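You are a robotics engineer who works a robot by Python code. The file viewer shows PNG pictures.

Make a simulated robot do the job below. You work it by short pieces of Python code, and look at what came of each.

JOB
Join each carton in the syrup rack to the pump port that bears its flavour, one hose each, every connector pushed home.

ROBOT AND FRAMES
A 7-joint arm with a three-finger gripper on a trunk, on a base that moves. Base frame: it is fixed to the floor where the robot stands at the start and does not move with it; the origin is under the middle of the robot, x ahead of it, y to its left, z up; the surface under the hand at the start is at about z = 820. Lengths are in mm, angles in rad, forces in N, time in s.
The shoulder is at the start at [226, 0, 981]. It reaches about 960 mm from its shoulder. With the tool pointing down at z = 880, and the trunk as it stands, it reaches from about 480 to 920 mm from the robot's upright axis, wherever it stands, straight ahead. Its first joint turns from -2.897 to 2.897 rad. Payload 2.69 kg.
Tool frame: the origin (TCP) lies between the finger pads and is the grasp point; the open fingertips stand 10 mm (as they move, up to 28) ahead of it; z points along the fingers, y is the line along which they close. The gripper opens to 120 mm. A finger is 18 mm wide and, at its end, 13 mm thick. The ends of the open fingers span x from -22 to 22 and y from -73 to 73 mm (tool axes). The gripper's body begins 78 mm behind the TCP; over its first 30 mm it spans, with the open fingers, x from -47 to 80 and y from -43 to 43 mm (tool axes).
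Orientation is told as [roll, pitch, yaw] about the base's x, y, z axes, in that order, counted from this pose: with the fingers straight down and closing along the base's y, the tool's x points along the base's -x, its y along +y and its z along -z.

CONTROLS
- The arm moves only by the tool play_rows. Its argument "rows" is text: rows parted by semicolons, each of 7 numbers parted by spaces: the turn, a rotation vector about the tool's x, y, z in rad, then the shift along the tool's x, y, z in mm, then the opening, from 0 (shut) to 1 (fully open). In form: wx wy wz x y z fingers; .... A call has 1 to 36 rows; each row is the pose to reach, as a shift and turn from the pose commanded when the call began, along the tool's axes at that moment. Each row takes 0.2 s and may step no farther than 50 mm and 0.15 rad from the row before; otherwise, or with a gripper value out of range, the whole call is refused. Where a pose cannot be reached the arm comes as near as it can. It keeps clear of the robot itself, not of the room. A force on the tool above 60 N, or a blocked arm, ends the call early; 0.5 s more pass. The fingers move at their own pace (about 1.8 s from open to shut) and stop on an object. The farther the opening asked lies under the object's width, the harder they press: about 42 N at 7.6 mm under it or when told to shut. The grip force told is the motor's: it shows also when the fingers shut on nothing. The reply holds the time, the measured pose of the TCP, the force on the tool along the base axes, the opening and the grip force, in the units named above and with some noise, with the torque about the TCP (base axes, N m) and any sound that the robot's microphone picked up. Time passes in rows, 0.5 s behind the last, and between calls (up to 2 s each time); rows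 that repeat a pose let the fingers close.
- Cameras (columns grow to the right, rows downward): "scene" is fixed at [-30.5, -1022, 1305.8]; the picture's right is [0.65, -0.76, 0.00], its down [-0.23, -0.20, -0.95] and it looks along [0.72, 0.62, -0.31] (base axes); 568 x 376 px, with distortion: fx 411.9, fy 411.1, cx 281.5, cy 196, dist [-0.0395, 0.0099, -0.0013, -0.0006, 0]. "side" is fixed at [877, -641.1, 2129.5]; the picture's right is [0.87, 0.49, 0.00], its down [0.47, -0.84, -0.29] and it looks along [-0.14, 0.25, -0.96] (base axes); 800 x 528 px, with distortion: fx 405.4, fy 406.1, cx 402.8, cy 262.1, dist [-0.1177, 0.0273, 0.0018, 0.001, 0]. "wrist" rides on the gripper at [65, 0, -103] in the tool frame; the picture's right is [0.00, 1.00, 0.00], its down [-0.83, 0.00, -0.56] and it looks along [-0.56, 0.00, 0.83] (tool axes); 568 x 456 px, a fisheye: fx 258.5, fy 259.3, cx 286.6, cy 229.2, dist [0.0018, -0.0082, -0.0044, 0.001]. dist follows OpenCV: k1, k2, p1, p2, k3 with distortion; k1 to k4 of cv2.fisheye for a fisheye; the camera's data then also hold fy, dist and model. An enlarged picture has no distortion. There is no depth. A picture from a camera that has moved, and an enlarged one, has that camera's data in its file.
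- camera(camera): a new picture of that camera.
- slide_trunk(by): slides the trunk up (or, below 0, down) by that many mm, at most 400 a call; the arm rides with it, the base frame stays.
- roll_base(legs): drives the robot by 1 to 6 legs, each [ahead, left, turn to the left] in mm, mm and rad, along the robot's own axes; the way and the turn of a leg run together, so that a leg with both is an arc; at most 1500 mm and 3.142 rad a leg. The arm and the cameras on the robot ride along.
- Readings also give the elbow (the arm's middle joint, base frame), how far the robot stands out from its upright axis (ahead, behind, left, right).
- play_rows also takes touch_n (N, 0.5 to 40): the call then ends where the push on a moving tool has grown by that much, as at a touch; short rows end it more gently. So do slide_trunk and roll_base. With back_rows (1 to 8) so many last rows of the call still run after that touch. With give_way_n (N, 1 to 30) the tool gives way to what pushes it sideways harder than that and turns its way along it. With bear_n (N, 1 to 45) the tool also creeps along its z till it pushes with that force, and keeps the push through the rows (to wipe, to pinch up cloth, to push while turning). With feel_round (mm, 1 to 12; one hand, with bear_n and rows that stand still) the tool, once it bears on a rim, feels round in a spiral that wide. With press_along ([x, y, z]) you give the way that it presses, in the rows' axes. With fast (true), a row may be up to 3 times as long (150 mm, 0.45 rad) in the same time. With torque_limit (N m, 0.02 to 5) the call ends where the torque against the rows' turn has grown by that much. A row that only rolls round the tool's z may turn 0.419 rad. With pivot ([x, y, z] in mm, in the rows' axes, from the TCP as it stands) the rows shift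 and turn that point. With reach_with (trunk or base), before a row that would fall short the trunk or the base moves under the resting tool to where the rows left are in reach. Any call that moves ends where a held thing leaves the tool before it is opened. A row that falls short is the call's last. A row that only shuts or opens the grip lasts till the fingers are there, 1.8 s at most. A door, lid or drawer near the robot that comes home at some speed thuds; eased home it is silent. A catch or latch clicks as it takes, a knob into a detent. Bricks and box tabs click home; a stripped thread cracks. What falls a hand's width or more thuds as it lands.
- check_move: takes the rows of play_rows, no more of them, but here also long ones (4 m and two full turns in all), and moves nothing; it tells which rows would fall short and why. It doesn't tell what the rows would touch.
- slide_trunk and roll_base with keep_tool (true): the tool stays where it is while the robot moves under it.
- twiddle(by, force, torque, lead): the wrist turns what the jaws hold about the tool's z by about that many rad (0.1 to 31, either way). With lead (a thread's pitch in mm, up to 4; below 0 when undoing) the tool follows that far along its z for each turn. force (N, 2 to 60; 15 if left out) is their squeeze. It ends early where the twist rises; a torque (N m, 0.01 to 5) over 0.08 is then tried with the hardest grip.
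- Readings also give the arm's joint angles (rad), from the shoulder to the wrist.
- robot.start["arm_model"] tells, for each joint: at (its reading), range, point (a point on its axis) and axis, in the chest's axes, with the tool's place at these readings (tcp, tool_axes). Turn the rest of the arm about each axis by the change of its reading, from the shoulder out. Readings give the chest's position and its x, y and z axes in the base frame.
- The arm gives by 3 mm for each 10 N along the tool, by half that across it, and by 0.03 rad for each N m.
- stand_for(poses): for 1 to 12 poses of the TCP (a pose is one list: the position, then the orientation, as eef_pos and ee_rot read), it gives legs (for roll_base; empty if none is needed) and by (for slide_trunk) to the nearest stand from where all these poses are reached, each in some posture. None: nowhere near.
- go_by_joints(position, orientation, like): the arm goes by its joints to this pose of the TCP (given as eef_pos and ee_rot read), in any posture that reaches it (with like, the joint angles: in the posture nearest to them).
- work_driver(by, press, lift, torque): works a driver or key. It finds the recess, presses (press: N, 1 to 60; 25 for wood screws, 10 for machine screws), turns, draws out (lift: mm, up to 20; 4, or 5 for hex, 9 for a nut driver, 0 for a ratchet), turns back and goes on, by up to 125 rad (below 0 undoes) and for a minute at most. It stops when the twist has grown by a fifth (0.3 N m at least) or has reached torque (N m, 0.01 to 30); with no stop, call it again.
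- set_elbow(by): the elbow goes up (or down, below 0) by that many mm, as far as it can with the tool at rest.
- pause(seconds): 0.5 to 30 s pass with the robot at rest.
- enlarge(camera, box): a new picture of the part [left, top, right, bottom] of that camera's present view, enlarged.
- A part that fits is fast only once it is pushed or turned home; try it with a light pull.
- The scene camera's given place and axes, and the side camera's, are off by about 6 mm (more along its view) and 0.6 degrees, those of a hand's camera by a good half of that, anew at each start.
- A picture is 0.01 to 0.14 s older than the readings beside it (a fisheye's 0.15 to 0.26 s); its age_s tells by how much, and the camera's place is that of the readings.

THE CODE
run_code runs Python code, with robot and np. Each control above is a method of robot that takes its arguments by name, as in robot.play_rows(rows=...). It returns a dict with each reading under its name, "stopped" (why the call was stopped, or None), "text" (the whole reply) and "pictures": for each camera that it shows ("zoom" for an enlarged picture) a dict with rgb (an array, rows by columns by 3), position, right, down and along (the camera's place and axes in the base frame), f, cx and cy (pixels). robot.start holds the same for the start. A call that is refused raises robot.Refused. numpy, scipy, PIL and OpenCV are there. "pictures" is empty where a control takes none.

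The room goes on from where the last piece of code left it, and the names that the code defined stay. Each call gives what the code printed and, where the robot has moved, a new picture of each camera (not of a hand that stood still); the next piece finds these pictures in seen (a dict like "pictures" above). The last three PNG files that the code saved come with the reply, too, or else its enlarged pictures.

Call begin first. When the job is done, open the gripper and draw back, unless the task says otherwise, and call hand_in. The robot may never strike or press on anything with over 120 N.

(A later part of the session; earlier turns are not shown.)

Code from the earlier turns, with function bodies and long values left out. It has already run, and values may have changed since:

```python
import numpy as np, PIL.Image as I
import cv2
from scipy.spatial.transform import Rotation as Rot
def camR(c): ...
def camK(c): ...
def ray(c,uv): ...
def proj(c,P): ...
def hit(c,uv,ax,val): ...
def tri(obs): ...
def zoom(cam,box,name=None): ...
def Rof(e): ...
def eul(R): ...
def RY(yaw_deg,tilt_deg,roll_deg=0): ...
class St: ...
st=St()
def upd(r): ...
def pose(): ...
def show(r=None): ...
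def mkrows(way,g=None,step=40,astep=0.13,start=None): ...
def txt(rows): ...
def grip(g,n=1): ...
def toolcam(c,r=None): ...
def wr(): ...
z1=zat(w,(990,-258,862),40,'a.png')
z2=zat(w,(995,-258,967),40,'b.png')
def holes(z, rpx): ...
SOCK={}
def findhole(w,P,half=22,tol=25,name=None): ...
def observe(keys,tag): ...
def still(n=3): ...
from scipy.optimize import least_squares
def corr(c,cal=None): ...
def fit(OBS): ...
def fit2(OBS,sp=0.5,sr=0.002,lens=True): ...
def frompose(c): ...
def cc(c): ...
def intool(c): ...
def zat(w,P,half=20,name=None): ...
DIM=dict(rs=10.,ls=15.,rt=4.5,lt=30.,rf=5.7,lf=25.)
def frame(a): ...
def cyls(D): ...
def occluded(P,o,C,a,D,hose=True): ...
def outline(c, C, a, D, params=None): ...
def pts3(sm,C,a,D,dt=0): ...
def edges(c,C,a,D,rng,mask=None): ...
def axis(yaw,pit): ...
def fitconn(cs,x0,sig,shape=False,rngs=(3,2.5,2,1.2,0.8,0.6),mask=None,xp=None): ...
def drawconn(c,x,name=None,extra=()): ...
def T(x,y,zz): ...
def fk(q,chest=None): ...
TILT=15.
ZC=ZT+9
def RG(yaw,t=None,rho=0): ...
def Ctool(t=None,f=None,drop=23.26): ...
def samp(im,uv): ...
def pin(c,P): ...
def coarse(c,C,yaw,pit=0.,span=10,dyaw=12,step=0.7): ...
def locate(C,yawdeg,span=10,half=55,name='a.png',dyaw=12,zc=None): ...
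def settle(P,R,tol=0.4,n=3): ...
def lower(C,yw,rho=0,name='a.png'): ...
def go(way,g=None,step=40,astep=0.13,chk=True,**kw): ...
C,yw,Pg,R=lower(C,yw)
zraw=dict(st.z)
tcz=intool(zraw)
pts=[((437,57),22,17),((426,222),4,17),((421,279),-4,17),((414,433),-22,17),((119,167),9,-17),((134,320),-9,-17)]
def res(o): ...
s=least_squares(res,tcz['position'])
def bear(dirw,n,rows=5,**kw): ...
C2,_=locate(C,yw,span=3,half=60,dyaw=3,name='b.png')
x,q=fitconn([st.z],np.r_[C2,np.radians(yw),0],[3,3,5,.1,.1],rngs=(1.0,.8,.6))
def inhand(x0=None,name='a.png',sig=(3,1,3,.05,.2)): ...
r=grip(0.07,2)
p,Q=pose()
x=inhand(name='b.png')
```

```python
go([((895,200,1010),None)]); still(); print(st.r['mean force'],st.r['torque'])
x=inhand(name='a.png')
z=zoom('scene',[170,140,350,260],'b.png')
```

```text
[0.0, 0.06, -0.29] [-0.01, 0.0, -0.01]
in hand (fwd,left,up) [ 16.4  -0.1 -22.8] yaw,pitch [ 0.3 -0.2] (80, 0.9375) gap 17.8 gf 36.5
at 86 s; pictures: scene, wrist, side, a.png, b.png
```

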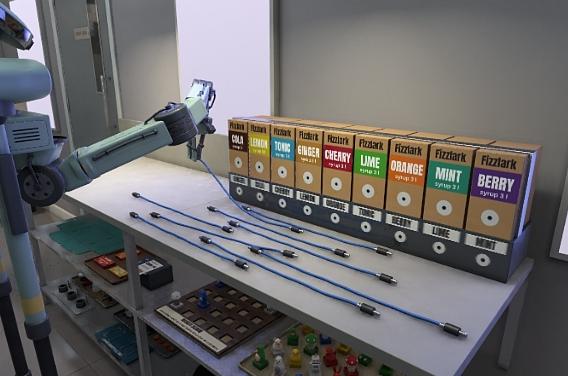

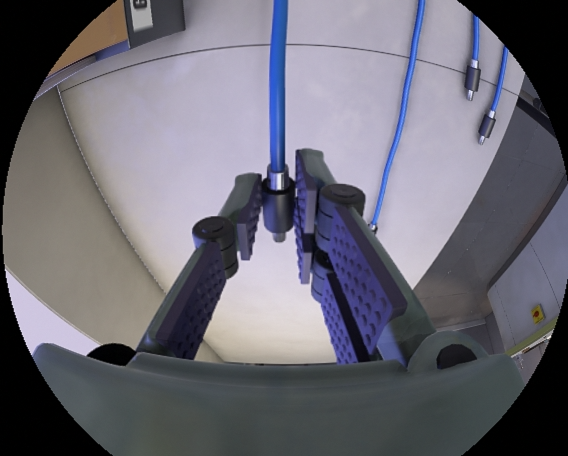

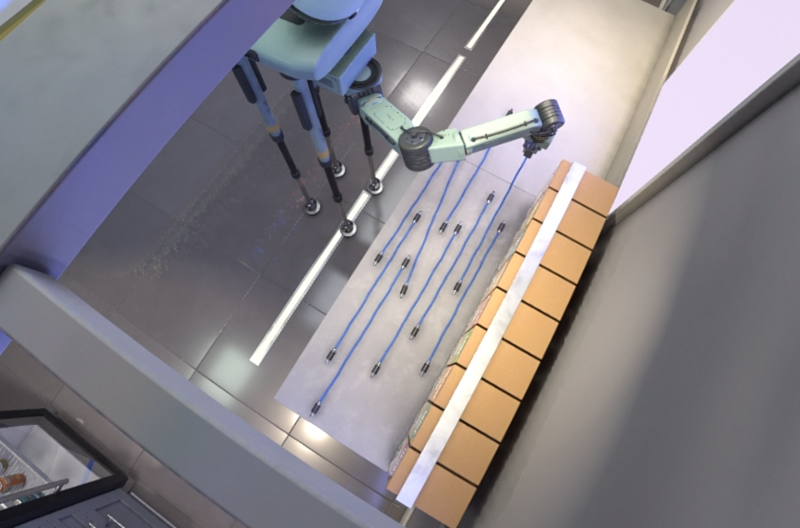

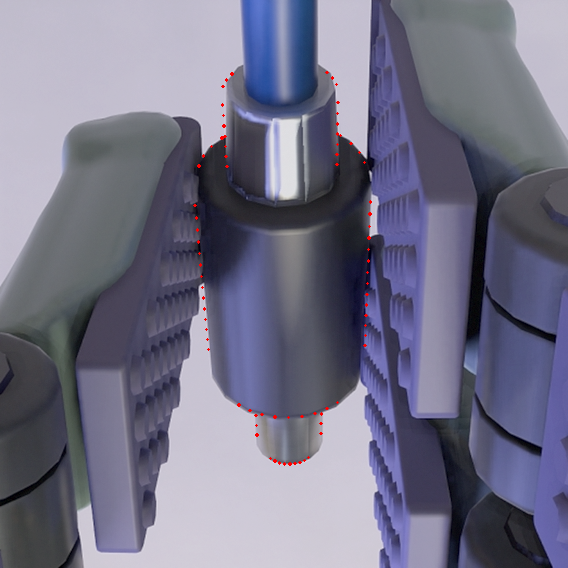

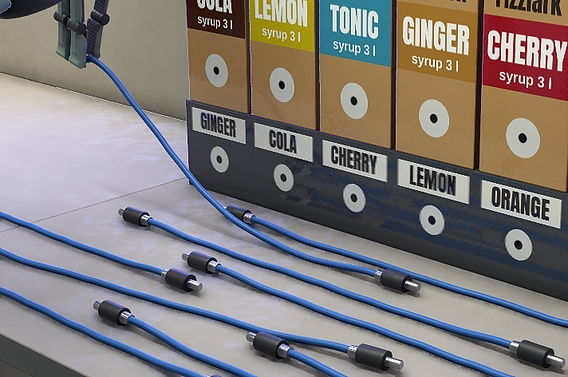

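```python
go([((900,330,910),None)])
r=upd(robot.roll_base(legs=[[0,330,0]])); show()
def putdown(xy,yaw):
    R=RG(yaw); go([((xy[0],xy[1],880),R),((xy[0],xy[1],856.5),R)],step=15); still(2)
    bear([0,0,-1],1.5,rows=5); grip(34/120,2)
    p,Q=pose(); go([(p+[0,0,25],None),(p+[0,0,70],None)],step=25)
putdown((910,680),88); show()
```

```text
t 90.2 p [899.6 659.2 909.8] e [  0.  -15.   88.3] F [-0.1 -0.1  0.2] gap 17.8 gf 36.3 stop None
   q [0.372, 1.806, -1.597, 1.34, 1.948, -1.381, -0.583] elb [666.6, 323.5, 1118.5] base [102.4, 413.4, 0.002] trunk [-613.0, 0.0]
t 96.1 p [911.2 678.4 924.8] e [  0.1 -15.   88.1] F [ 0.6 -0.7 -0.4] gap 33.9 gf 0.2 stop None
   q [0.297, 1.813, -1.585, 1.239, 1.95, -1.419, -0.593] elb [671.0, 346.9, 1120.1] base [102.4, 413.2, 0.002] trunk [-613.0, 0.0]
at 96 s; pictures: scene, wrist, side
```

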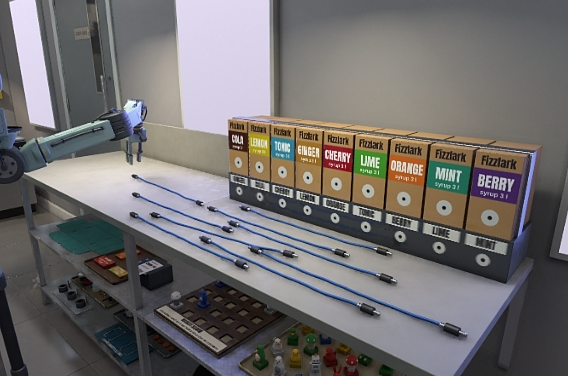

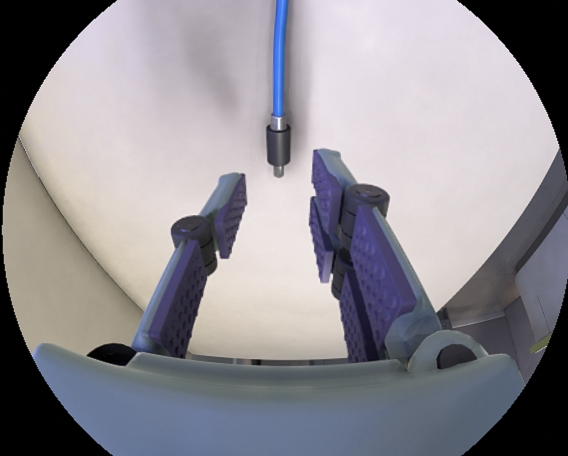

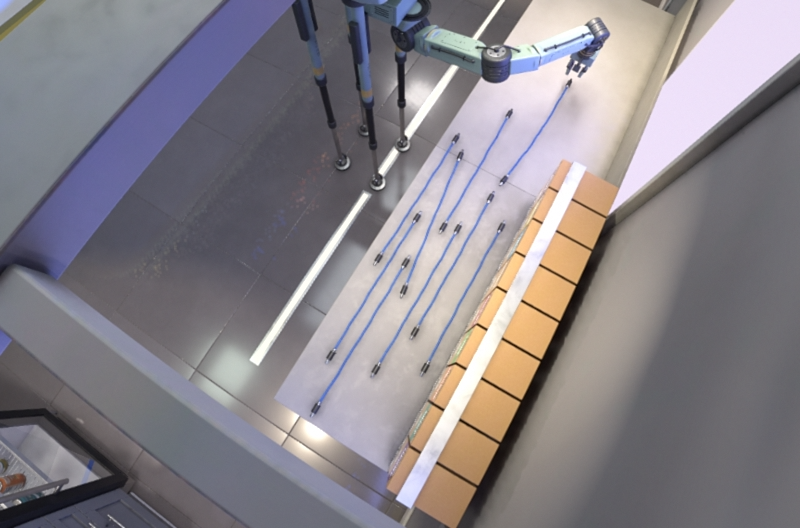

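```python
FC=15.6
def baseto(y,x=100.):
    b=st.r['robot x, y, heading']; d=np.array([x-b[0],y-b[1]]); h=b[2]
    if np.linalg.norm(d)<15: return
    loc=[np.cos(h)*d[0]+np.sin(h)*d[1],-np.sin(h)*d[0]+np.cos(h)*d[1],-h]
    r=upd(robot.roll_base(legs=[[float(v) for v in loc]]))
    if r['stopped']: raise RuntimeError(r['text'])
def elbow_up(zmin=1085):
    if st.r['elbow'][2]<zmin: upd(robot.set_elbow(by=float(1130-st.r['elbow'][2])))
def hover(C,yw,rho=0,via=(),h=70,**kw):
    R=RG(yw,rho=rho); C=np.array([C[0],C[1],ZC])
    go(list(via)+[(C-R@Ctool()+[0,0,h],R)],g=34/120); elbow_up(); still(2)
    return locate(C,yw,**kw)
def lower(C,yw,rho=0,name='a.png'):
    R=RG(yw,rho=rho); Pg=C-R@Ctool()
    go([(Pg+[0,0,25],R),(Pg+[0,0,6],R)],step=15); still(2)
    for i in range(4):
        C,yw=locate(C,yw,span=4,half=60,dyaw=3,name=name)
        R=RG(yw,rho=rho); Pg=C-R@Ctool(); p,Q=pose(); e=Rot.from_euler('z',yw,degrees=True).inv().apply(Pg-p)
        if i>0 and abs(e[0])<0.7 and abs(e[1])<2: break
        if i==3: break
        rows=mkrows([(Pg+[0,0,3.5],R)]); upd(robot.play_rows(rows=txt(rows+rows[-1:]*2)))
    for i in range(3):
        r=bear([0,0,-1],3,rows=6)
        if r['mean force'][2]>1.5 or r['force'][2]>2.5: break
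    p,Q=pose(); C,yw=locate(C,yw,span=3,half=60,dyaw=3,name=name,zc=p[2]-23.2 if rho==0 else None)
    print('down at',p,'F',r['mean force'],'conn rel',Rot.from_euler('z',yw,degrees=True).inv().apply(C-p))
    return C,yw
def take(lift=50,name='b.png'):
    grip(0.07,2); p,Q=pose(); go([(p+[0,0,10],None),(p+[0,0,lift],None)],step=15); still(2)
    return inhand(name=name)
go([((830,600,960),None)]); baseto(84)
C,yw=hover((845,62),89,name='c.png'); show()
C,yw=lower(C,yw); x=take()
```

```text
conn [848.2  64.2 829.7] yaw 88.9 score 0.93 (87, 0.9770114942528736)
t 102.4 p [843.7  48.3 923.2] e [ -0.1 -15.2  89. ] F [0.  0.2 0.3] gap 33.9 gf 0.0 stop None
   q [1.03, 1.77, -1.464, 1.649, 1.988, -1.496, -0.915] elb [535.4, -199.9, 1111.1] base [96.7, 84.7, -0.004] trunk [-613.0, 0.0]
conn [848.9  63.9 829.7] yaw 88.8 score 0.84 (80, 0.875)
conn [848.   61.  829.7] yaw 88.3 score 0.83 (80, 0.625)
conn [848.   63.4 829.7] yaw 88.8 score 0.83 (80, 0.8375)
conn [848.6  62.  829.7] yaw 88.8 score 0.83 (80, 0.7625)
conn [848.9  64.2 828.7] yaw 88.8 score 0.83 (80, 0.8625)
down at [849.   48.2 851.9] F [0.57, 0.22, 2.57] conn rel [ 16.    0.5 -23.2]
in hand (fwd,left,up) [ 16.7  -0.2 -23.1] yaw,pitch [-0.2  0.1] (80, 0.9125) gap 18.0 gf 38.3
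at 113 s; pictures: scene, wrist, side, c.png, a.png, b.png
```

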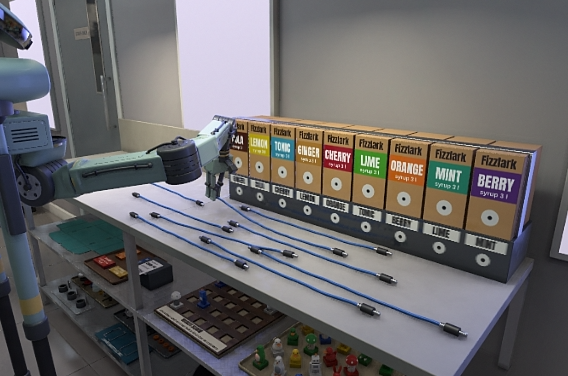

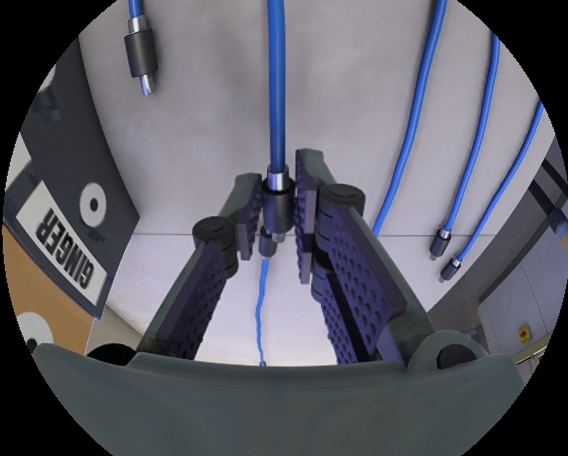

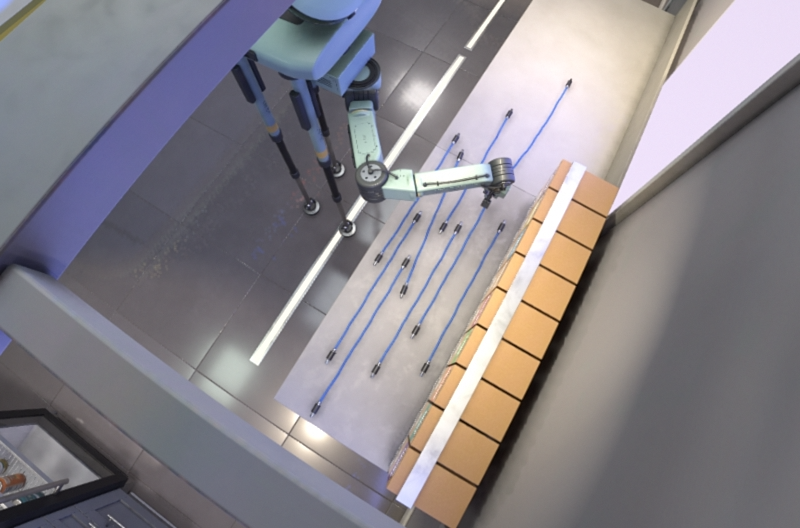

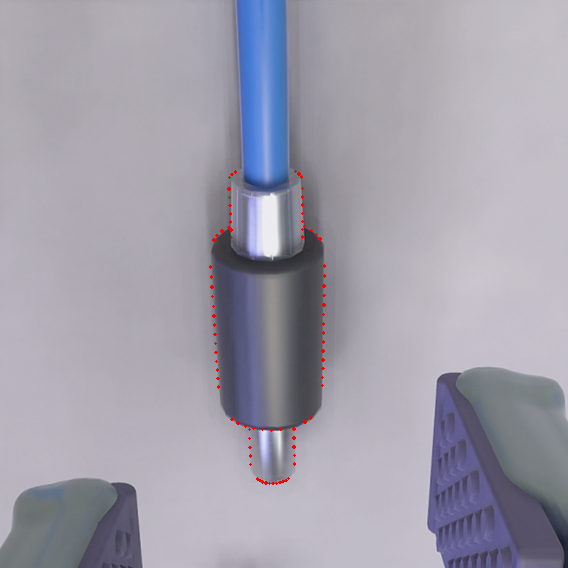

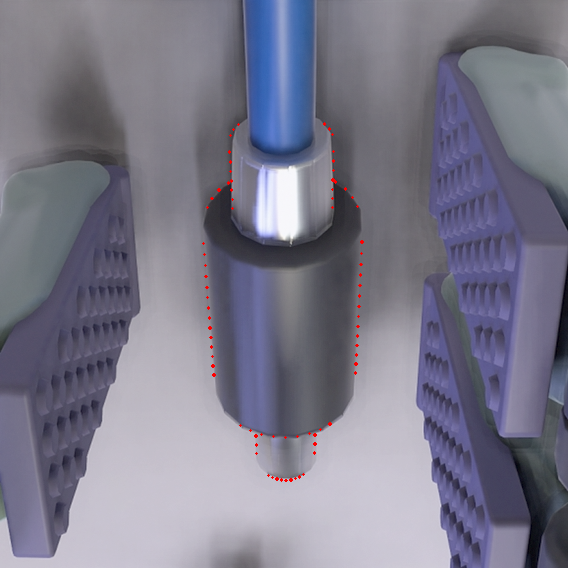

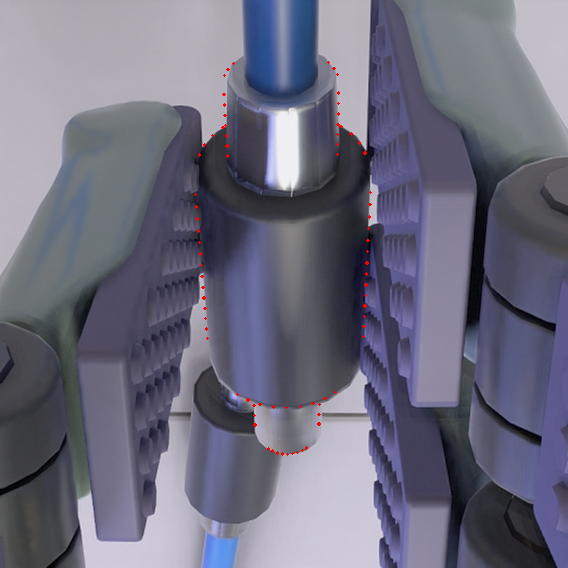

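```python
go([((820,130,900),None),((808,380,890),None)],step=25)
putdown((808,420),90); show()
go([((740,200,980),RG(45)),((720,0,980),RG(0))]); baseto(-600,60)
C,yw=hover((680,-840),-91,via=[((720,-750,980),RG(-50))],name='c.png',span=14); show()
```

```text
t 121.6 p [808.7 421.  923.8] e [  0.1 -15.   90.1] F [-0.4  0.1  0.3] gap 33.5 gf 0.0 stop None
   q [0.265, 1.815, -1.525, 1.522, 1.894, -1.377, -0.311] elb [666.8, 25.6, 1124.4] base [96.7, 84.7, -0.004] trunk [-613.0, 0.0]
conn [ 686.9 -839.4  829.7] yaw -92.0 score 0.86 (87, 0.7931034482758621)
t 134.4 p [ 681.4 -823.5  923.1] e [  0.1 -14.9 -91.1] F [ 0.4  0.6 -0.4] gap 33.5 gf 0.1 stop None
   q [1.464, 1.909, -1.466, 2.026, 1.705, -1.656, 2.157] elb [358.2, -927.4, 1160.6] base [64.3, -599.0, -0.0] trunk [-615.0, -1.0]
at 134 s; pictures: scene, wrist, side, c.png
```

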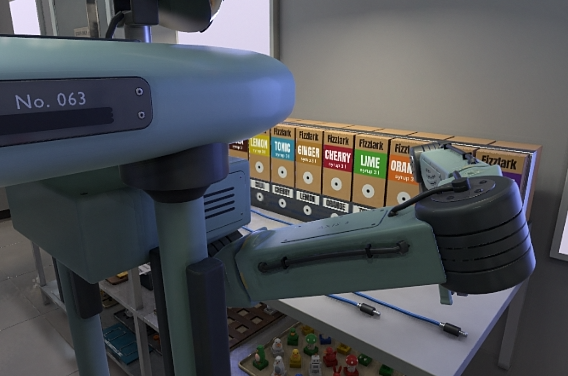

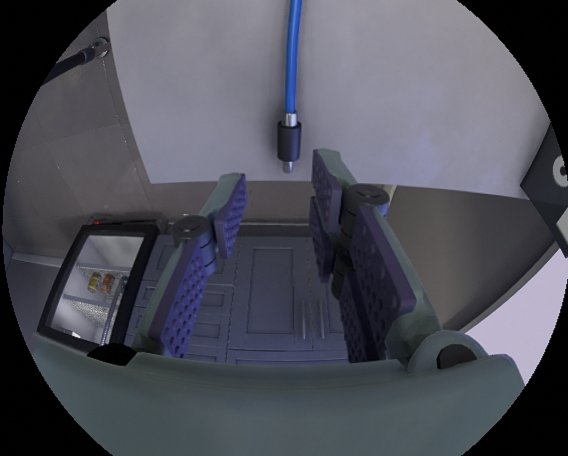

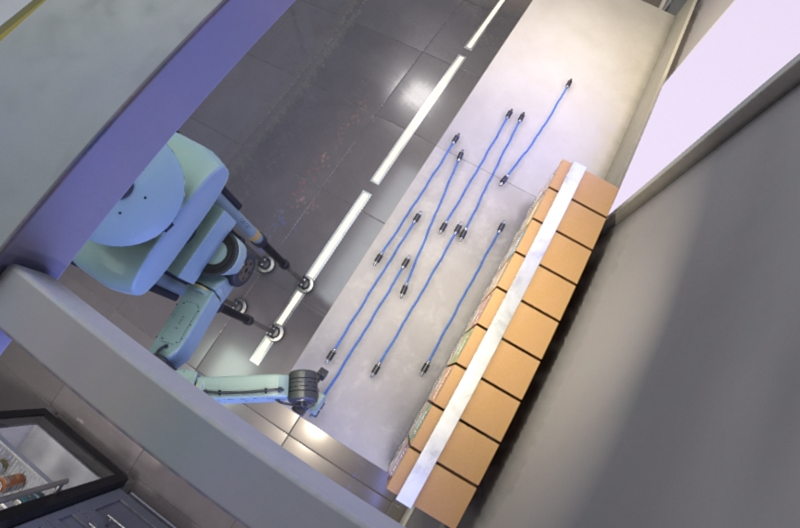

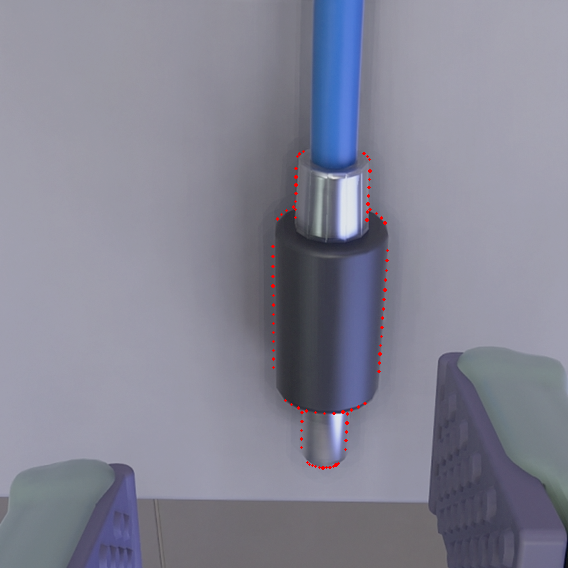

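```python
C,yw=lower(C,yw); x=take()
YAWR=-1.56
go([((700,-900,900),RG(-85)),((750,-960,900),RG(-60)),((830,-930,900),RG(-25)),((870,-812,900),RG(YAWR))],step=25); still(); show()
x=inhand(name='b.png')
```

```text
conn [ 686.5 -837.5  829.7] yaw -91.3 score 0.70 (80, 0.625)
conn [ 686.3 -839.   829.7] yaw -91.9 score 0.73 (80, 0.8)
conn [ 684.5 -838.7  829.7] yaw -89.9 score 0.72 (73, 0.6027397260273972)
conn [ 686.8 -839.5  830.1] yaw -91.9 score 0.70 (80, 0.775)
down at [ 687.8 -824.1  853.3] F [-0.18, 0.21, 1.12] conn rel [ 15.4  -0.5 -23.2]
in hand (fwd,left,up) [ 16.4  -0.2 -24.1] yaw,pitch [0.2 0.3] (79, 0.9493670886075949) gap 18.2 gf 38.4
t 147.5 p [ 870.7 -811.4  901.9] e [  0.1 -15.   -1.3] F [-0.2 -0.7 -0.5] gap 18.2 gf 38.1 stop None
   q [1.162, 1.709, -1.478, 1.525, 1.604, -1.426, 0.403] elb [465.5, -907.0, 1090.2] base [64.3, -599.0, -0.0] trunk [-615.0, -1.0]
in hand (fwd,left,up) [ 16.   -0.2 -23.6] yaw,pitch [-0.3 -0.2] (80, 0.8875) gap 18.2 gf 38.1
at 148 s; pictures: scene, wrist, side, a.png, b.png
```

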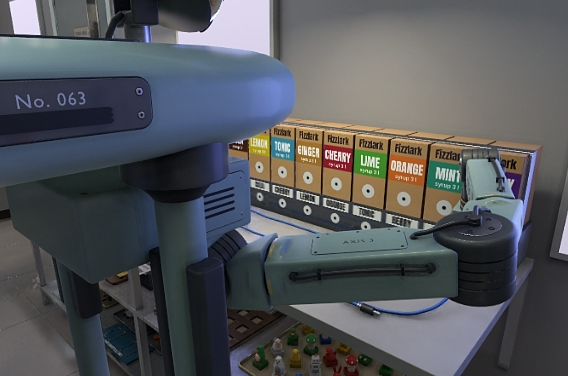

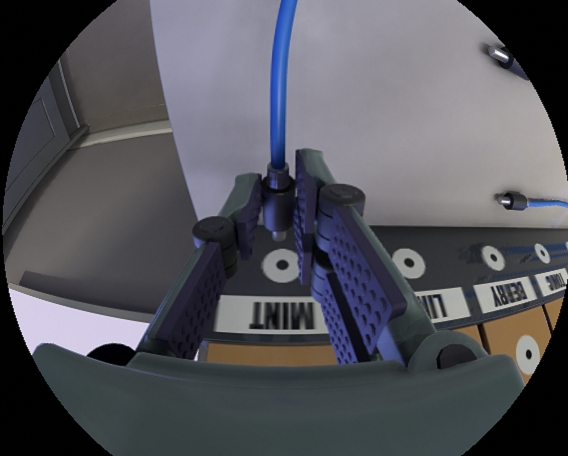

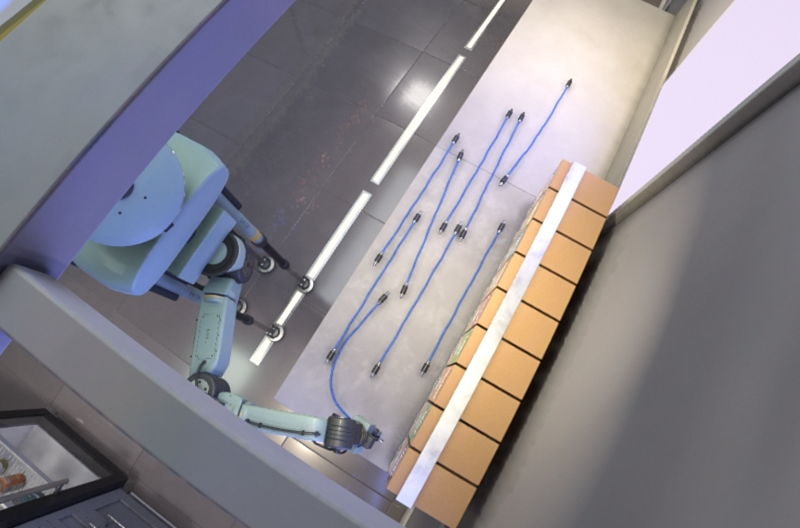

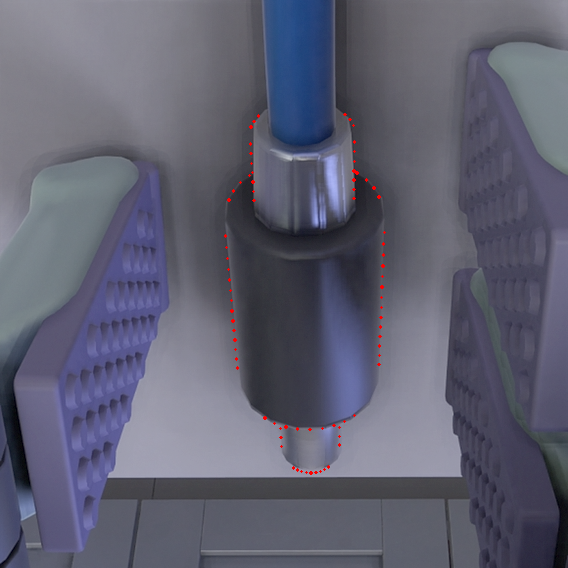

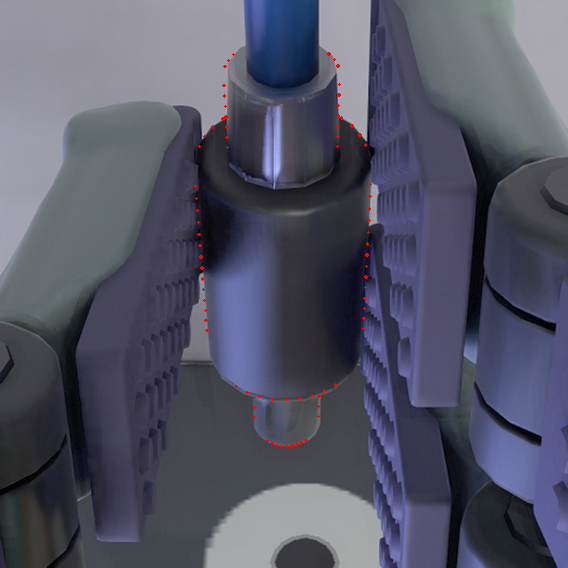

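```python
NR=np.array([np.cos(np.radians(YAWR)),np.sin(np.radians(YAWR)),0]); UR=np.array([-NR[1],NR[0],0])
PLUG=set()
def sockfix(key,name=None,verbose=True):
    w=wr(); cw=cc(w); obs=[]; i0=int(key[1])
    for k,P in SOCK.items():
        if k in PLUG or abs(int(k[1])-i0)>2: continue
        u=proj(cw,P)
        if not(np.hypot(u[0]-286,u[1]-229)<250 and 25<u[1]<350): continue
        z=zat(w,P,28,name if k==key else None); dist=np.linalg.norm(P-z['position'])
        hs=holes(z,4.7*z['f']/dist*(1.0 if k==key else 0.85))
        if not hs: continue
        up=proj(z,P); h=min(hs,key=lambda h:np.hypot(h[0]-up[0],h[1]-up[1])); d=ray(z,h[:2])
        if np.linalg.norm(np.cross(P-z['position'],d))<9: obs.append((k,P,z['position'],d))
    if key not in [o[0] for o in obs]: print('target hole not seen',[o[0] for o in obs]); return None
    def res(t): return np.r_[np.concatenate([np.cross(P+t-o,d)/(0.05 if k==key else 0.35) for k,P,o,d in obs]),(t-st.off)/np.array([1.5,3,2])]
    s=least_squares(res,st.off); t=s.x
    if verbose: print(' seen',[o[0] for o in obs],'offset',t,'res',np.abs(res(t)[:-3]).max().round(1))
    st.lastoff=t
    return SOCK[key]+t
st.off=np.zeros(3)
def tip():
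    p,Q=pose(); return p+Q@(st.C+st.a*DIM['lt']),Q@st.a
def rel(H):
    T,a=tip(); d=T-H; return np.array([d@NR,d@UR,d[2]])
def align(key,stand=16,n=4,name='a.png'):
    R=RG(YAWR)
    for i in range(n):
        H=sockfix(key,name)
        if H is None: H=SOCK[key]+st.off; ok=False
        else: ok=True
        e=rel(H); print(' tip rel (in,left,up)',e,'e',np.degrees(st.r['ee_rot']))
        if ok and abs(e[0]+stand)<2.5 and np.hypot(e[1],e[2])<0.6: break
        if i==n-1: break
        P=H-NR*stand-R@(st.C+st.a*DIM['lt']); rows=mkrows([(P,R)],step=12); upd(robot.play_rows(rows=txt(rows+rows[-1:]*2)))
    return H
H=align('p8'); show()
```

```text
seen ['p7', 'p8'] offset [1.4 0.6 0. ] res 1.2
 tip rel (in,left,up) [-49.   -2.2  12.1] e [  0.1 -15.   -1.3]
 seen ['p7', 'p8'] offset [ 1.4 -0.9  1.3] res 0.8
 tip rel (in,left,up) [-16.   -0.5  -0.7] e [  0.3 -15.   -1.9]
 seen ['p7', 'p8'] offset [ 0.4  0.1 -0.1] res 1.1
 tip rel (in,left,up) [-16.5  -0.3   1.4] e [ -0.2 -15.2  -1.8]
 seen ['p7', 'p8'] offset [ 1.1  1.7 -0.6] res 0.7
 tip rel (in,left,up) [-16.3  -0.4  -0.5] e [  0.3 -15.   -1.5]
t 150.0 p [ 903.1 -809.3  888.6] e [  0.3 -15.   -1.5] F [-0.9  0.1  0. ] gap 18.2 gf 38.1 stop None
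   q [1.07, 1.689, -1.506, 1.393, 1.59, -1.41, 0.36] elb [493.7, -893.8, 1086.5] base [64.3, -599.0, -0.0] trunk [-615.0, -1.0]
at 150 s; pictures: scene, wrist, side, a.png
```

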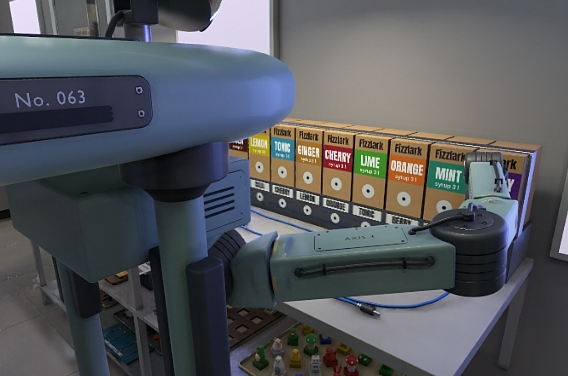

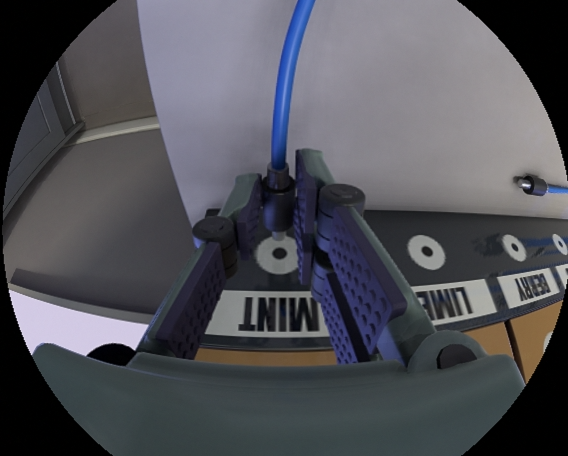

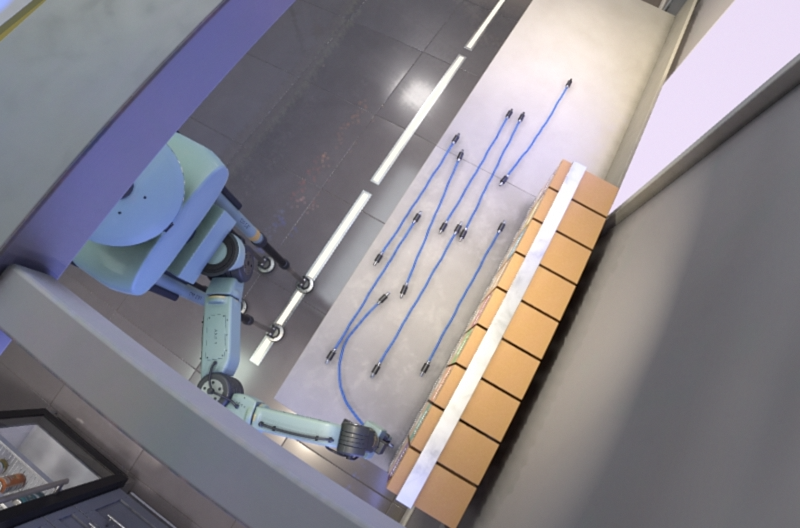

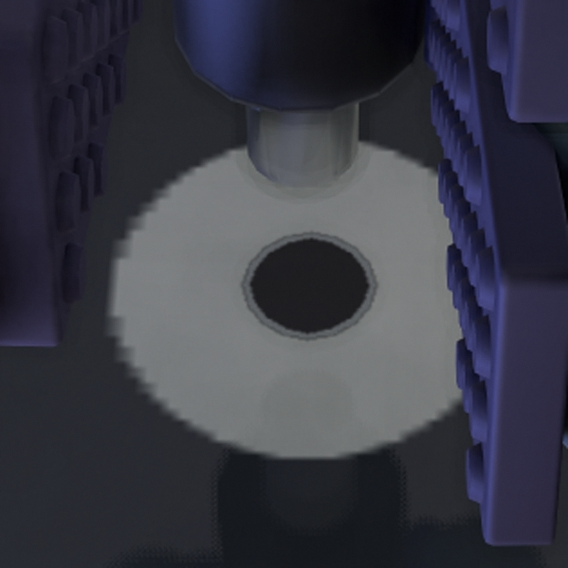

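```python
def shift(dw,n,hold=0,**kw):
    p,Q=pose(); d=Q.T@np.array(dw,float)
    rows=[np.r_[0,0,0,d*(i+1)/n,st.g] for i in range(n)]; rows+=rows[-1:]*hold
    return upd(robot.play_rows(rows=txt(rows),**kw))
def snd(r):
    return [l for l in r['text'].split('\n') if any(w in l for w in('sound','click','heard','thud','snap','felt','feel','sank','went'))]
r=shift(NR*32+np.array([0,0,0.3]),20,touch_n=5); print(r['text']); print(rel(H))
r=still(3); print(rel(H),r['mean force'],r['torque'])
z=zat(wr(),H,50,'a.png')
```

```text
t: 153.8
eef_pos: [927.2, -811.5, 888.4]
ee_rot: [0.005, -0.263, -0.026]
force: [3.2, -1.2, -0.3]
torque: [-0.01, -0.02, 0.0]
finger_gap: 18.2
grasp_force: 38.6
joint angles: [1.002, 1.681, -1.504, 1.285, 1.58, -1.414, 0.318]
elbow: [509.1, -879.6, 1080.2]
joints allow a turn about the tool's z of: [2.618, -3.316]
trunk travel left (down, up): [-614.0, -1.0]
robot x, y, heading: [64.4, -599.0, -0.0]
stands out: [892.0, 306.0, 306.0, 347.0]
chest position: [189.2, -598.0, 1036.8]
chest axes: [[1.0, 0.0015, -0.0002], [-0.0015, 1.0, 0.0], [0.0002, 0.0, 1.0]]
stopped in row 17: the force on the tool changed by as much as was asked; the commanded pose now lies on the row's line, as far along as the tool got
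[ 7.9 -1.9 -0.6]
[ 7.9 -2.  -0.6] [3.07, -0.5, -0.57] [0.03, -0.07, -0.02]
at 155 s; pictures: scene, wrist, side, a.png
```

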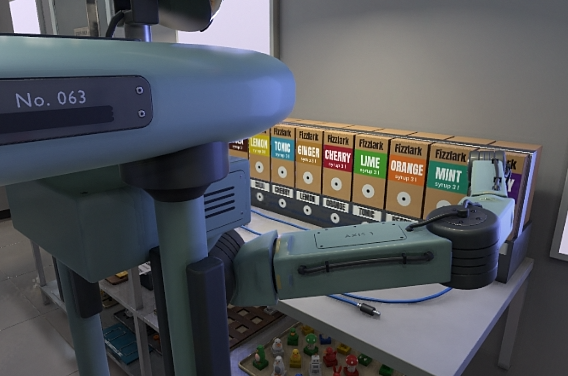

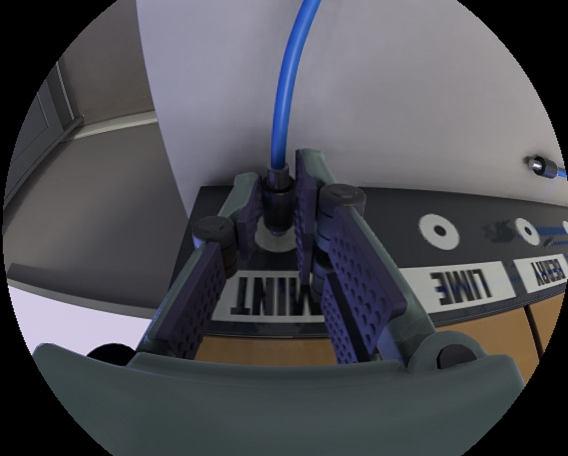

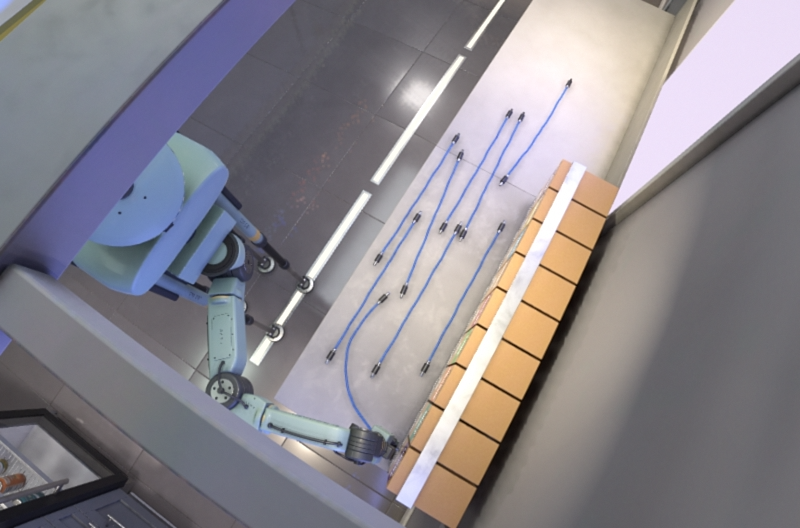

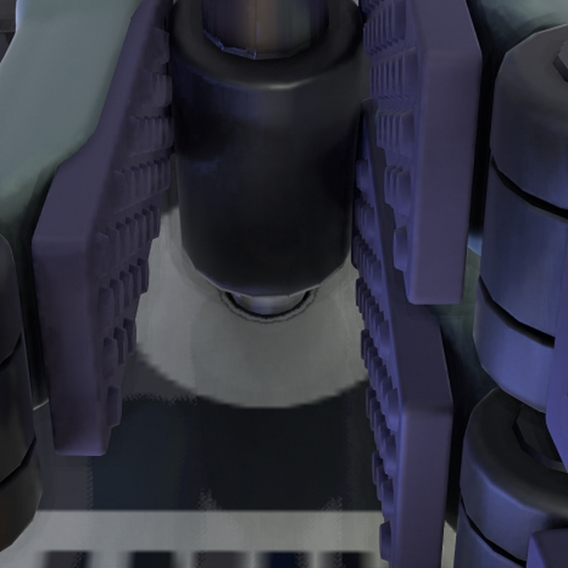

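```python
for i in range(9):
    r=shift(NR*1.2,1,hold=3); print(rel(H),r['mean force'],r['torque'],snd(r),r['stopped'])
    if np.array(r['mean force'])@NR<-9: break
z=zat(wr(),H,50,'a.png'); print(r['text'])
```

```text
[ 7.8 -1.9 -0.6] [0.54, -0.46, 0.58] [-0.03, -0.05, -0.01] [] None
[ 8.  -2.1 -0.7] [-3.53, 0.05, 0.4] [-0.01, 0.09, 0.03] [] None
[ 9.3 -0.5 -0.3] [-3.37, 0.94, -0.16] [-0.01, 0.06, 0.01] [] None
[ 9.3 -2.4 -0.5] [-4.96, 0.94, 0.13] [0.01, 0.12, 0.02] [] None
[ 9.6 -2.3 -0.5] [-7.03, 1.34, 0.45] [0.03, 0.14, 0.08] [] None
[ 9.7 -2.3 -0.6] [-7.94, 1.24, 0.2] [0.05, 0.17, 0.04] [] None
[10.7 -0.9  0.8] [-10.94, 1.49, 0.24] [0.03, 0.26, 0.06] [] None
t: 160.8
eef_pos: [930.4, -810.7, 890.4]
ee_rot: [0.005, -0.249, -0.022]
force: [-10.5, 1.7, 0.2]
mean force: [-10.94, 1.49, 0.24]
torque: [0.03, 0.26, 0.06]
finger_gap: 18.2
grasp_force: 38.1
joint angles: [0.977, 1.679, -1.503, 1.239, 1.585, -1.431, 0.297]
elbow: [523.6, -876.6, 1078.4]
joints allow a turn about the tool's z of: [2.618, -3.142]
trunk travel left (down, up): [-614.0, -1.0]
robot x, y, heading: [64.3, -599.0, -0.0]
stands out: [896.0, 306.0, 306.0, 341.0]
chest position: [188.4, -597.9, 1036.9]
chest axes: [[1.0, 0.0014, 0.0007], [-0.0014, 1.0, -0.0001], [-0.0007, 0.0001, 1.0]]
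at 161 s; pictures: scene, wrist, side, a.png
```

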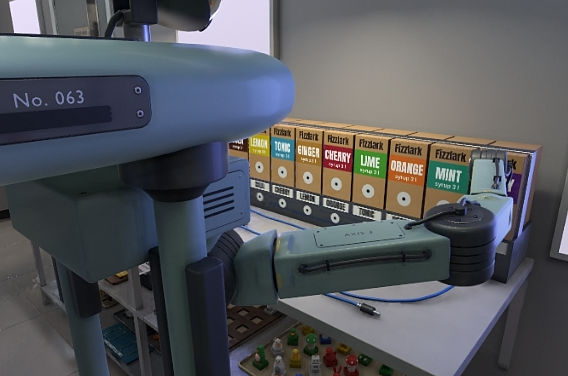

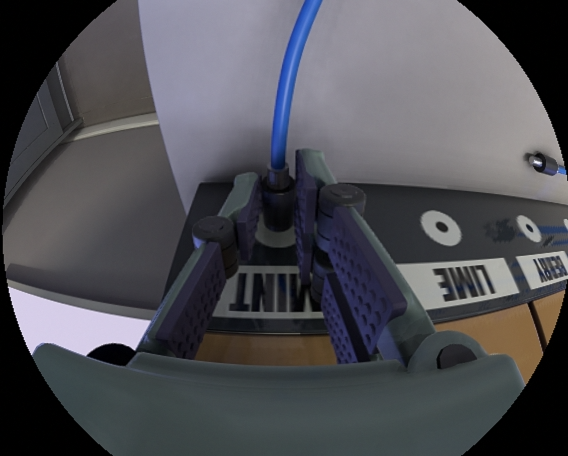

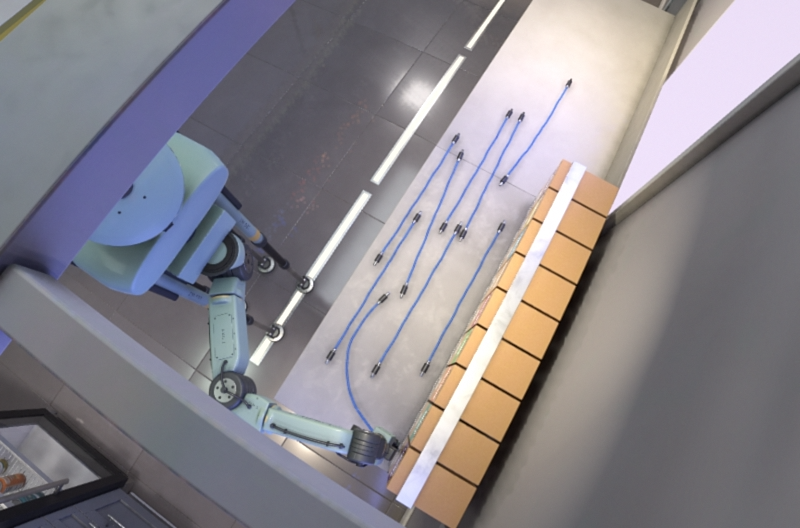

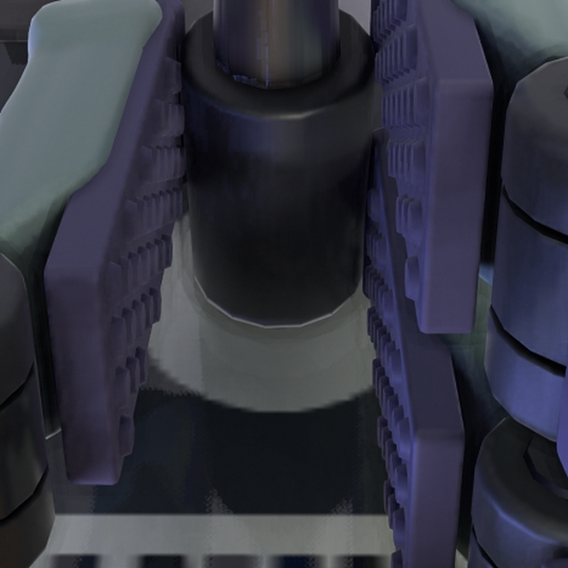

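```python
def onface(c,uv,H):
    d=ray(c,uv); o=c['position']; t=((H-o)@NR)/(d@NR); P=o+d*(t[...,None] if np.ndim(t) else t)-H
    return np.stack([P@UR,P[...,2]],-1)
c1=cc(z1); c2=cc(z2)
print(onface(c1,[(120,255),(347,255),(232,162),(232,345),(232,250),(198,250),(266,250)],SOCK['p3']))
print(onface(c2,[(65,328),(384,328),(224,165),(224,492),(224,321),(186,321),(263,321)],SOCK['c3']))
def prof(z,P0,P1,n=300):
    P=P0+np.linspace(0,1,n)[:,None]*(P1-P0); g=cv2.GaussianBlur(z['rgb'].astype(np.float32),(0,0),1.0)
    uv=pin(z,P); return P,uv,np.mean([samp(g,uv+[dx,0]) for dx in(-4,0,4)],0)
T,a=tip(); F=T-a*14.7
P,uv,v=prof(z,F+[0,0,0],F+[0,0,35]); g=v.mean(1); dg=np.gradient(g)
for i in np.argsort(-np.abs(dg))[:25]: print(round(P[i,2]-F[2],2),round(dg[i],1),uv[i],end='; ')
print(z['position']-F)
```

```text
[[-13.9   1.9]
 [ 19.    1.2]
 [  2.2 -15.2]
 [  2.3  16.9]
 [  2.3   0.7]
 [ -2.7   0.8]
 [  7.2   0.6]]
[[-17.2   0.9]
 [ 22.2   0.7]
 [  2.3 -19.7]
 [  2.5  19.7]
 [  2.4  -0.1]
 [ -2.3  -0. ]
 [  7.2  -0.1]]
31.49 18.8 [271.8 514.8]; 31.37 18.0 [271.8 513.7]; 31.61 14.6 [271.7 515.8]; 19.67 -14.3 [274.5 411.2]; 8.66 13.2 [276.7 325.1]; 19.78 -13.0 [274.4 412.1]; 31.25 12.8 [271.8 512.6]; 8.55 12.7 [276.7 324.2]; 19.55 -12.1 [274.5 410.2]; 19.9 -8.7 [274.4 413.1]; 9.01 -7.8 [276.7 327.7]; 31.72 7.7 [271.7 516.9]; 19.43 -7.6 [274.5 409.2]; 8.43 7.4 [276.8 323.3]; 31.14 6.2 [271.8 511.5]; 8.9 -5.3 [276.7 326.8]; 9.13 -5.0 [276.6 328.5]; 8.78 4.5 [276.7 325.9]; 20.02 -3.7 [274.4 414.1]; 8.31 3.4 [276.8 322.5]; 19.31 -3.2 [274.5 408.3]; 7.84 2.3 [276.9 319. ]; 7.96 2.3 [276.9 319.9]; 31.84 2.3 [271.7 518. ]; 7.73 2.1 [276.9 318.1]; [-107.2    5.7  104.3]
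at 161 s; pictures: none, as the robot has not moved
```

```python
def gapest(key,name=None):
    T,a=tip(); F=T-a*14.7; z=zat(wr(),F+[0,0,8],45,name); Rr=16.3 if key[0]=='p' else 19.7
    P,uv,v=prof(z,F,F+[0,0,36],360); h=P[:,2]-F[2]
    g=v.mean(1) if key[0]=='p' else v[:,2]
    dg=np.gradient(g); m=(h>Rr-2)&(h<Rr+10); hr=h[m][np.argmin(dg[m])]
    m=(h>7)&(h<11); hs=h[m][np.argmax(np.gradient(v.mean(1))[m])]
    o=z['position']-F; sl=(o[2]-hr)/abs(o@NR)
    st.z=z
    return round(float((hr-Rr)/sl),1),round(float(hs),1)
print(gapest('p8'))
for i in range(10):
    r=shift(NR*1.5,1,hold=3); print(rel(H),r['mean force'],r['torque'],snd(r),r['stopped'],gapest('p8'),np.degrees(r['ee_rot']))
    if np.array(r['mean force'])@NR<-24: break
z=zat(wr(),H,50,'a.png'); print(r['text'])
```

```text
(4.3, 8.6)
[13.2 -2.2  0.7] [-9.82, 1.67, -0.07] [0.02, 0.18, 0.05] [] None (1.8, 8.6) [  0.2 -14.3  -1.4]
[14.6 -1.7  0.8] [-9.78, 1.04, 0.19] [0.02, 0.21, 0.05] ['heard: snap'] None (0.8, 8.6) [  0.2 -14.3  -1.4]
[16.  -2.8  0.2] [-12.93, 0.96, 0.26] [0.05, 0.25, 0.05] [] None (-0.3, 8.6) [  0.2 -14.3  -1.4]
[16.1 -2.8  0. ] [-17.48, 2.01, 0.13] [0.02, 0.3, 0.05] [] None (-0.3, 8.6) [  0.2 -14.1  -1.4]
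[16.1 -2.8  0. ] [-19.26, 1.98, 0.41] [-0.01, 0.29, 0.07] [] None (-0.3, 8.6) [  0.2 -14.   -1.4]
[16.1 -2.6 -0. ] [-23.34, 1.99, -0.06] [0.07, 0.35, 0.08] [] None (-0.3, 8.7) [  0.4 -13.8  -1.3]
[16.  -2.7 -0.3] [-29.17, 4.11, -0.14] [0.1, 0.45, 0.1] [] None (-0.2, 8.8) [  0.3 -13.2  -1.3]
t: 167.1
eef_pos: [936.1, -812.7, 890.1]
ee_rot: [0.006, -0.231, -0.022]
force: [-30.1, 3.8, -0.1]
mean force: [-29.17, 4.11, -0.14]
torque: [0.1, 0.45, 0.1]
finger_gap: 18.2
grasp_force: 38.2
joint angles: [0.946, 1.676, -1.503, 1.189, 1.588, -1.449, 0.272]
elbow: [526.4, -866.6, 1077.5]
joints allow a turn about the tool's z of: [2.618, -3.142]
trunk travel left (down, up): [-614.0, -1.0]
robot x, y, heading: [64.3, -599.0, -0.0]
stands out: [900.0, 306.0, 306.0, 334.0]
chest position: [188.1, -597.2, 1037.3]
chest axes: [[1.0, 0.0014, 0.0019], [-0.0014, 1.0, -0.0003], [-0.0019, 0.0003, 1.0]]
at 167 s; pictures: scene, wrist, side, a.png
```

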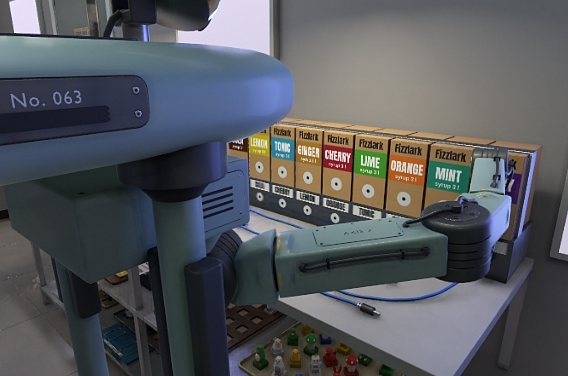

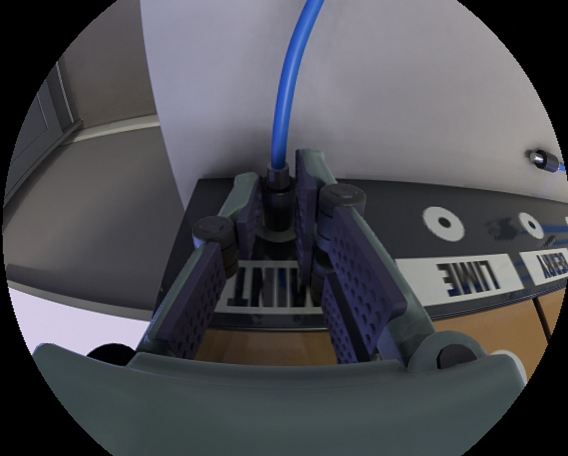

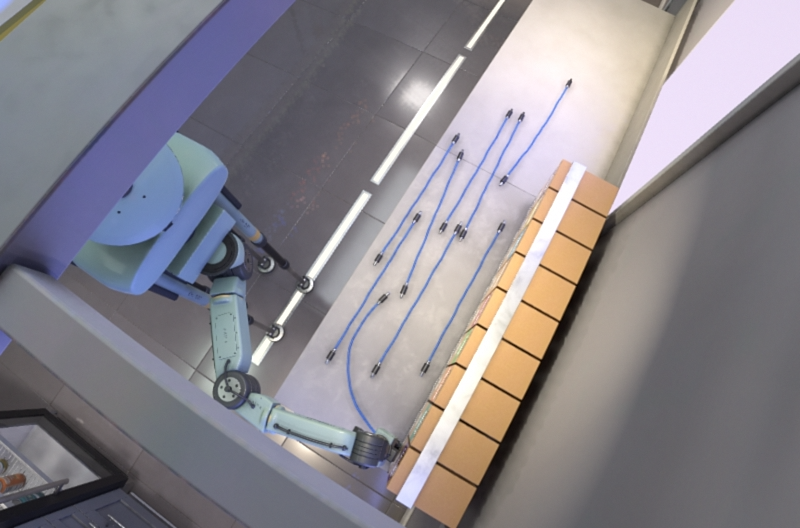

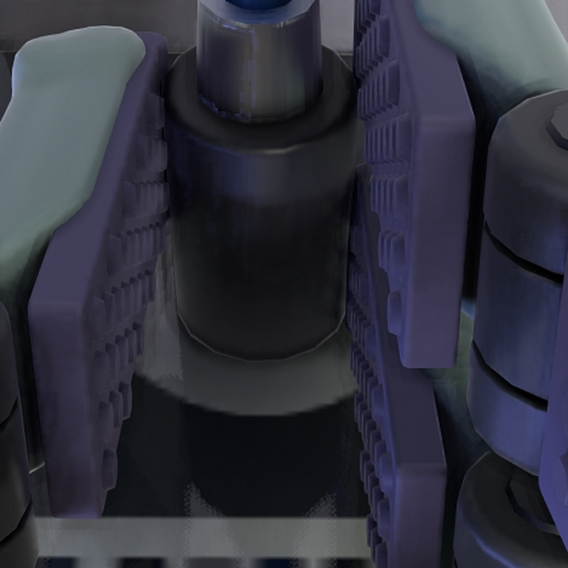

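```python
def fn(): return float(np.array(st.r['mean force'])@NR)
def unload(target=0.,tol=2.0):
    for i in range(8):
        f=fn()
        if abs(f-target)<tol: break
        d=float(np.clip((f-target)*0.3,-4,4)); shift(NR*d,2,hold=3)
    return fn()
def letgo():
    grip(34/120,2); p,Q=pose()
    go([(p-NR*6+[0,0,1],None),(p-NR*14+[0,0,25],None),(p-NR*50+[0,0,65],RG(YAWR,20))],step=12); still(2)
print(unload(4,1.5),gapest('p8'),st.r['mean force'])
print(unload(0,1.5),gapest('p8'),st.r['mean force'])
letgo(); PLUG.add('p8'); show()
z=zat(wr(),H-NR*15,55,'a.png')
```

```text
4.193270813799579 (-0.1, 8.5) [4.2, 0.19, -0.59]
0.04372000055382909 (-0.1, 8.6) [0.05, 0.23, -1.84]
t 175.3 p [ 883.6 -809.4  954.5] e [ -0.1 -20.1  -1.4] F [ 0.3 -0.3 -0.1] gap 33.8 gf 0.1 stop None
   q [1.161, 1.745, -1.405, 1.513, 1.599, -1.422, 0.407] elb [463.3, -906.9, 1106.5] base [64.3, -599.0, -0.0] trunk [-614.0, -1.0]
at 175 s; pictures: scene, wrist, side, a.png
```

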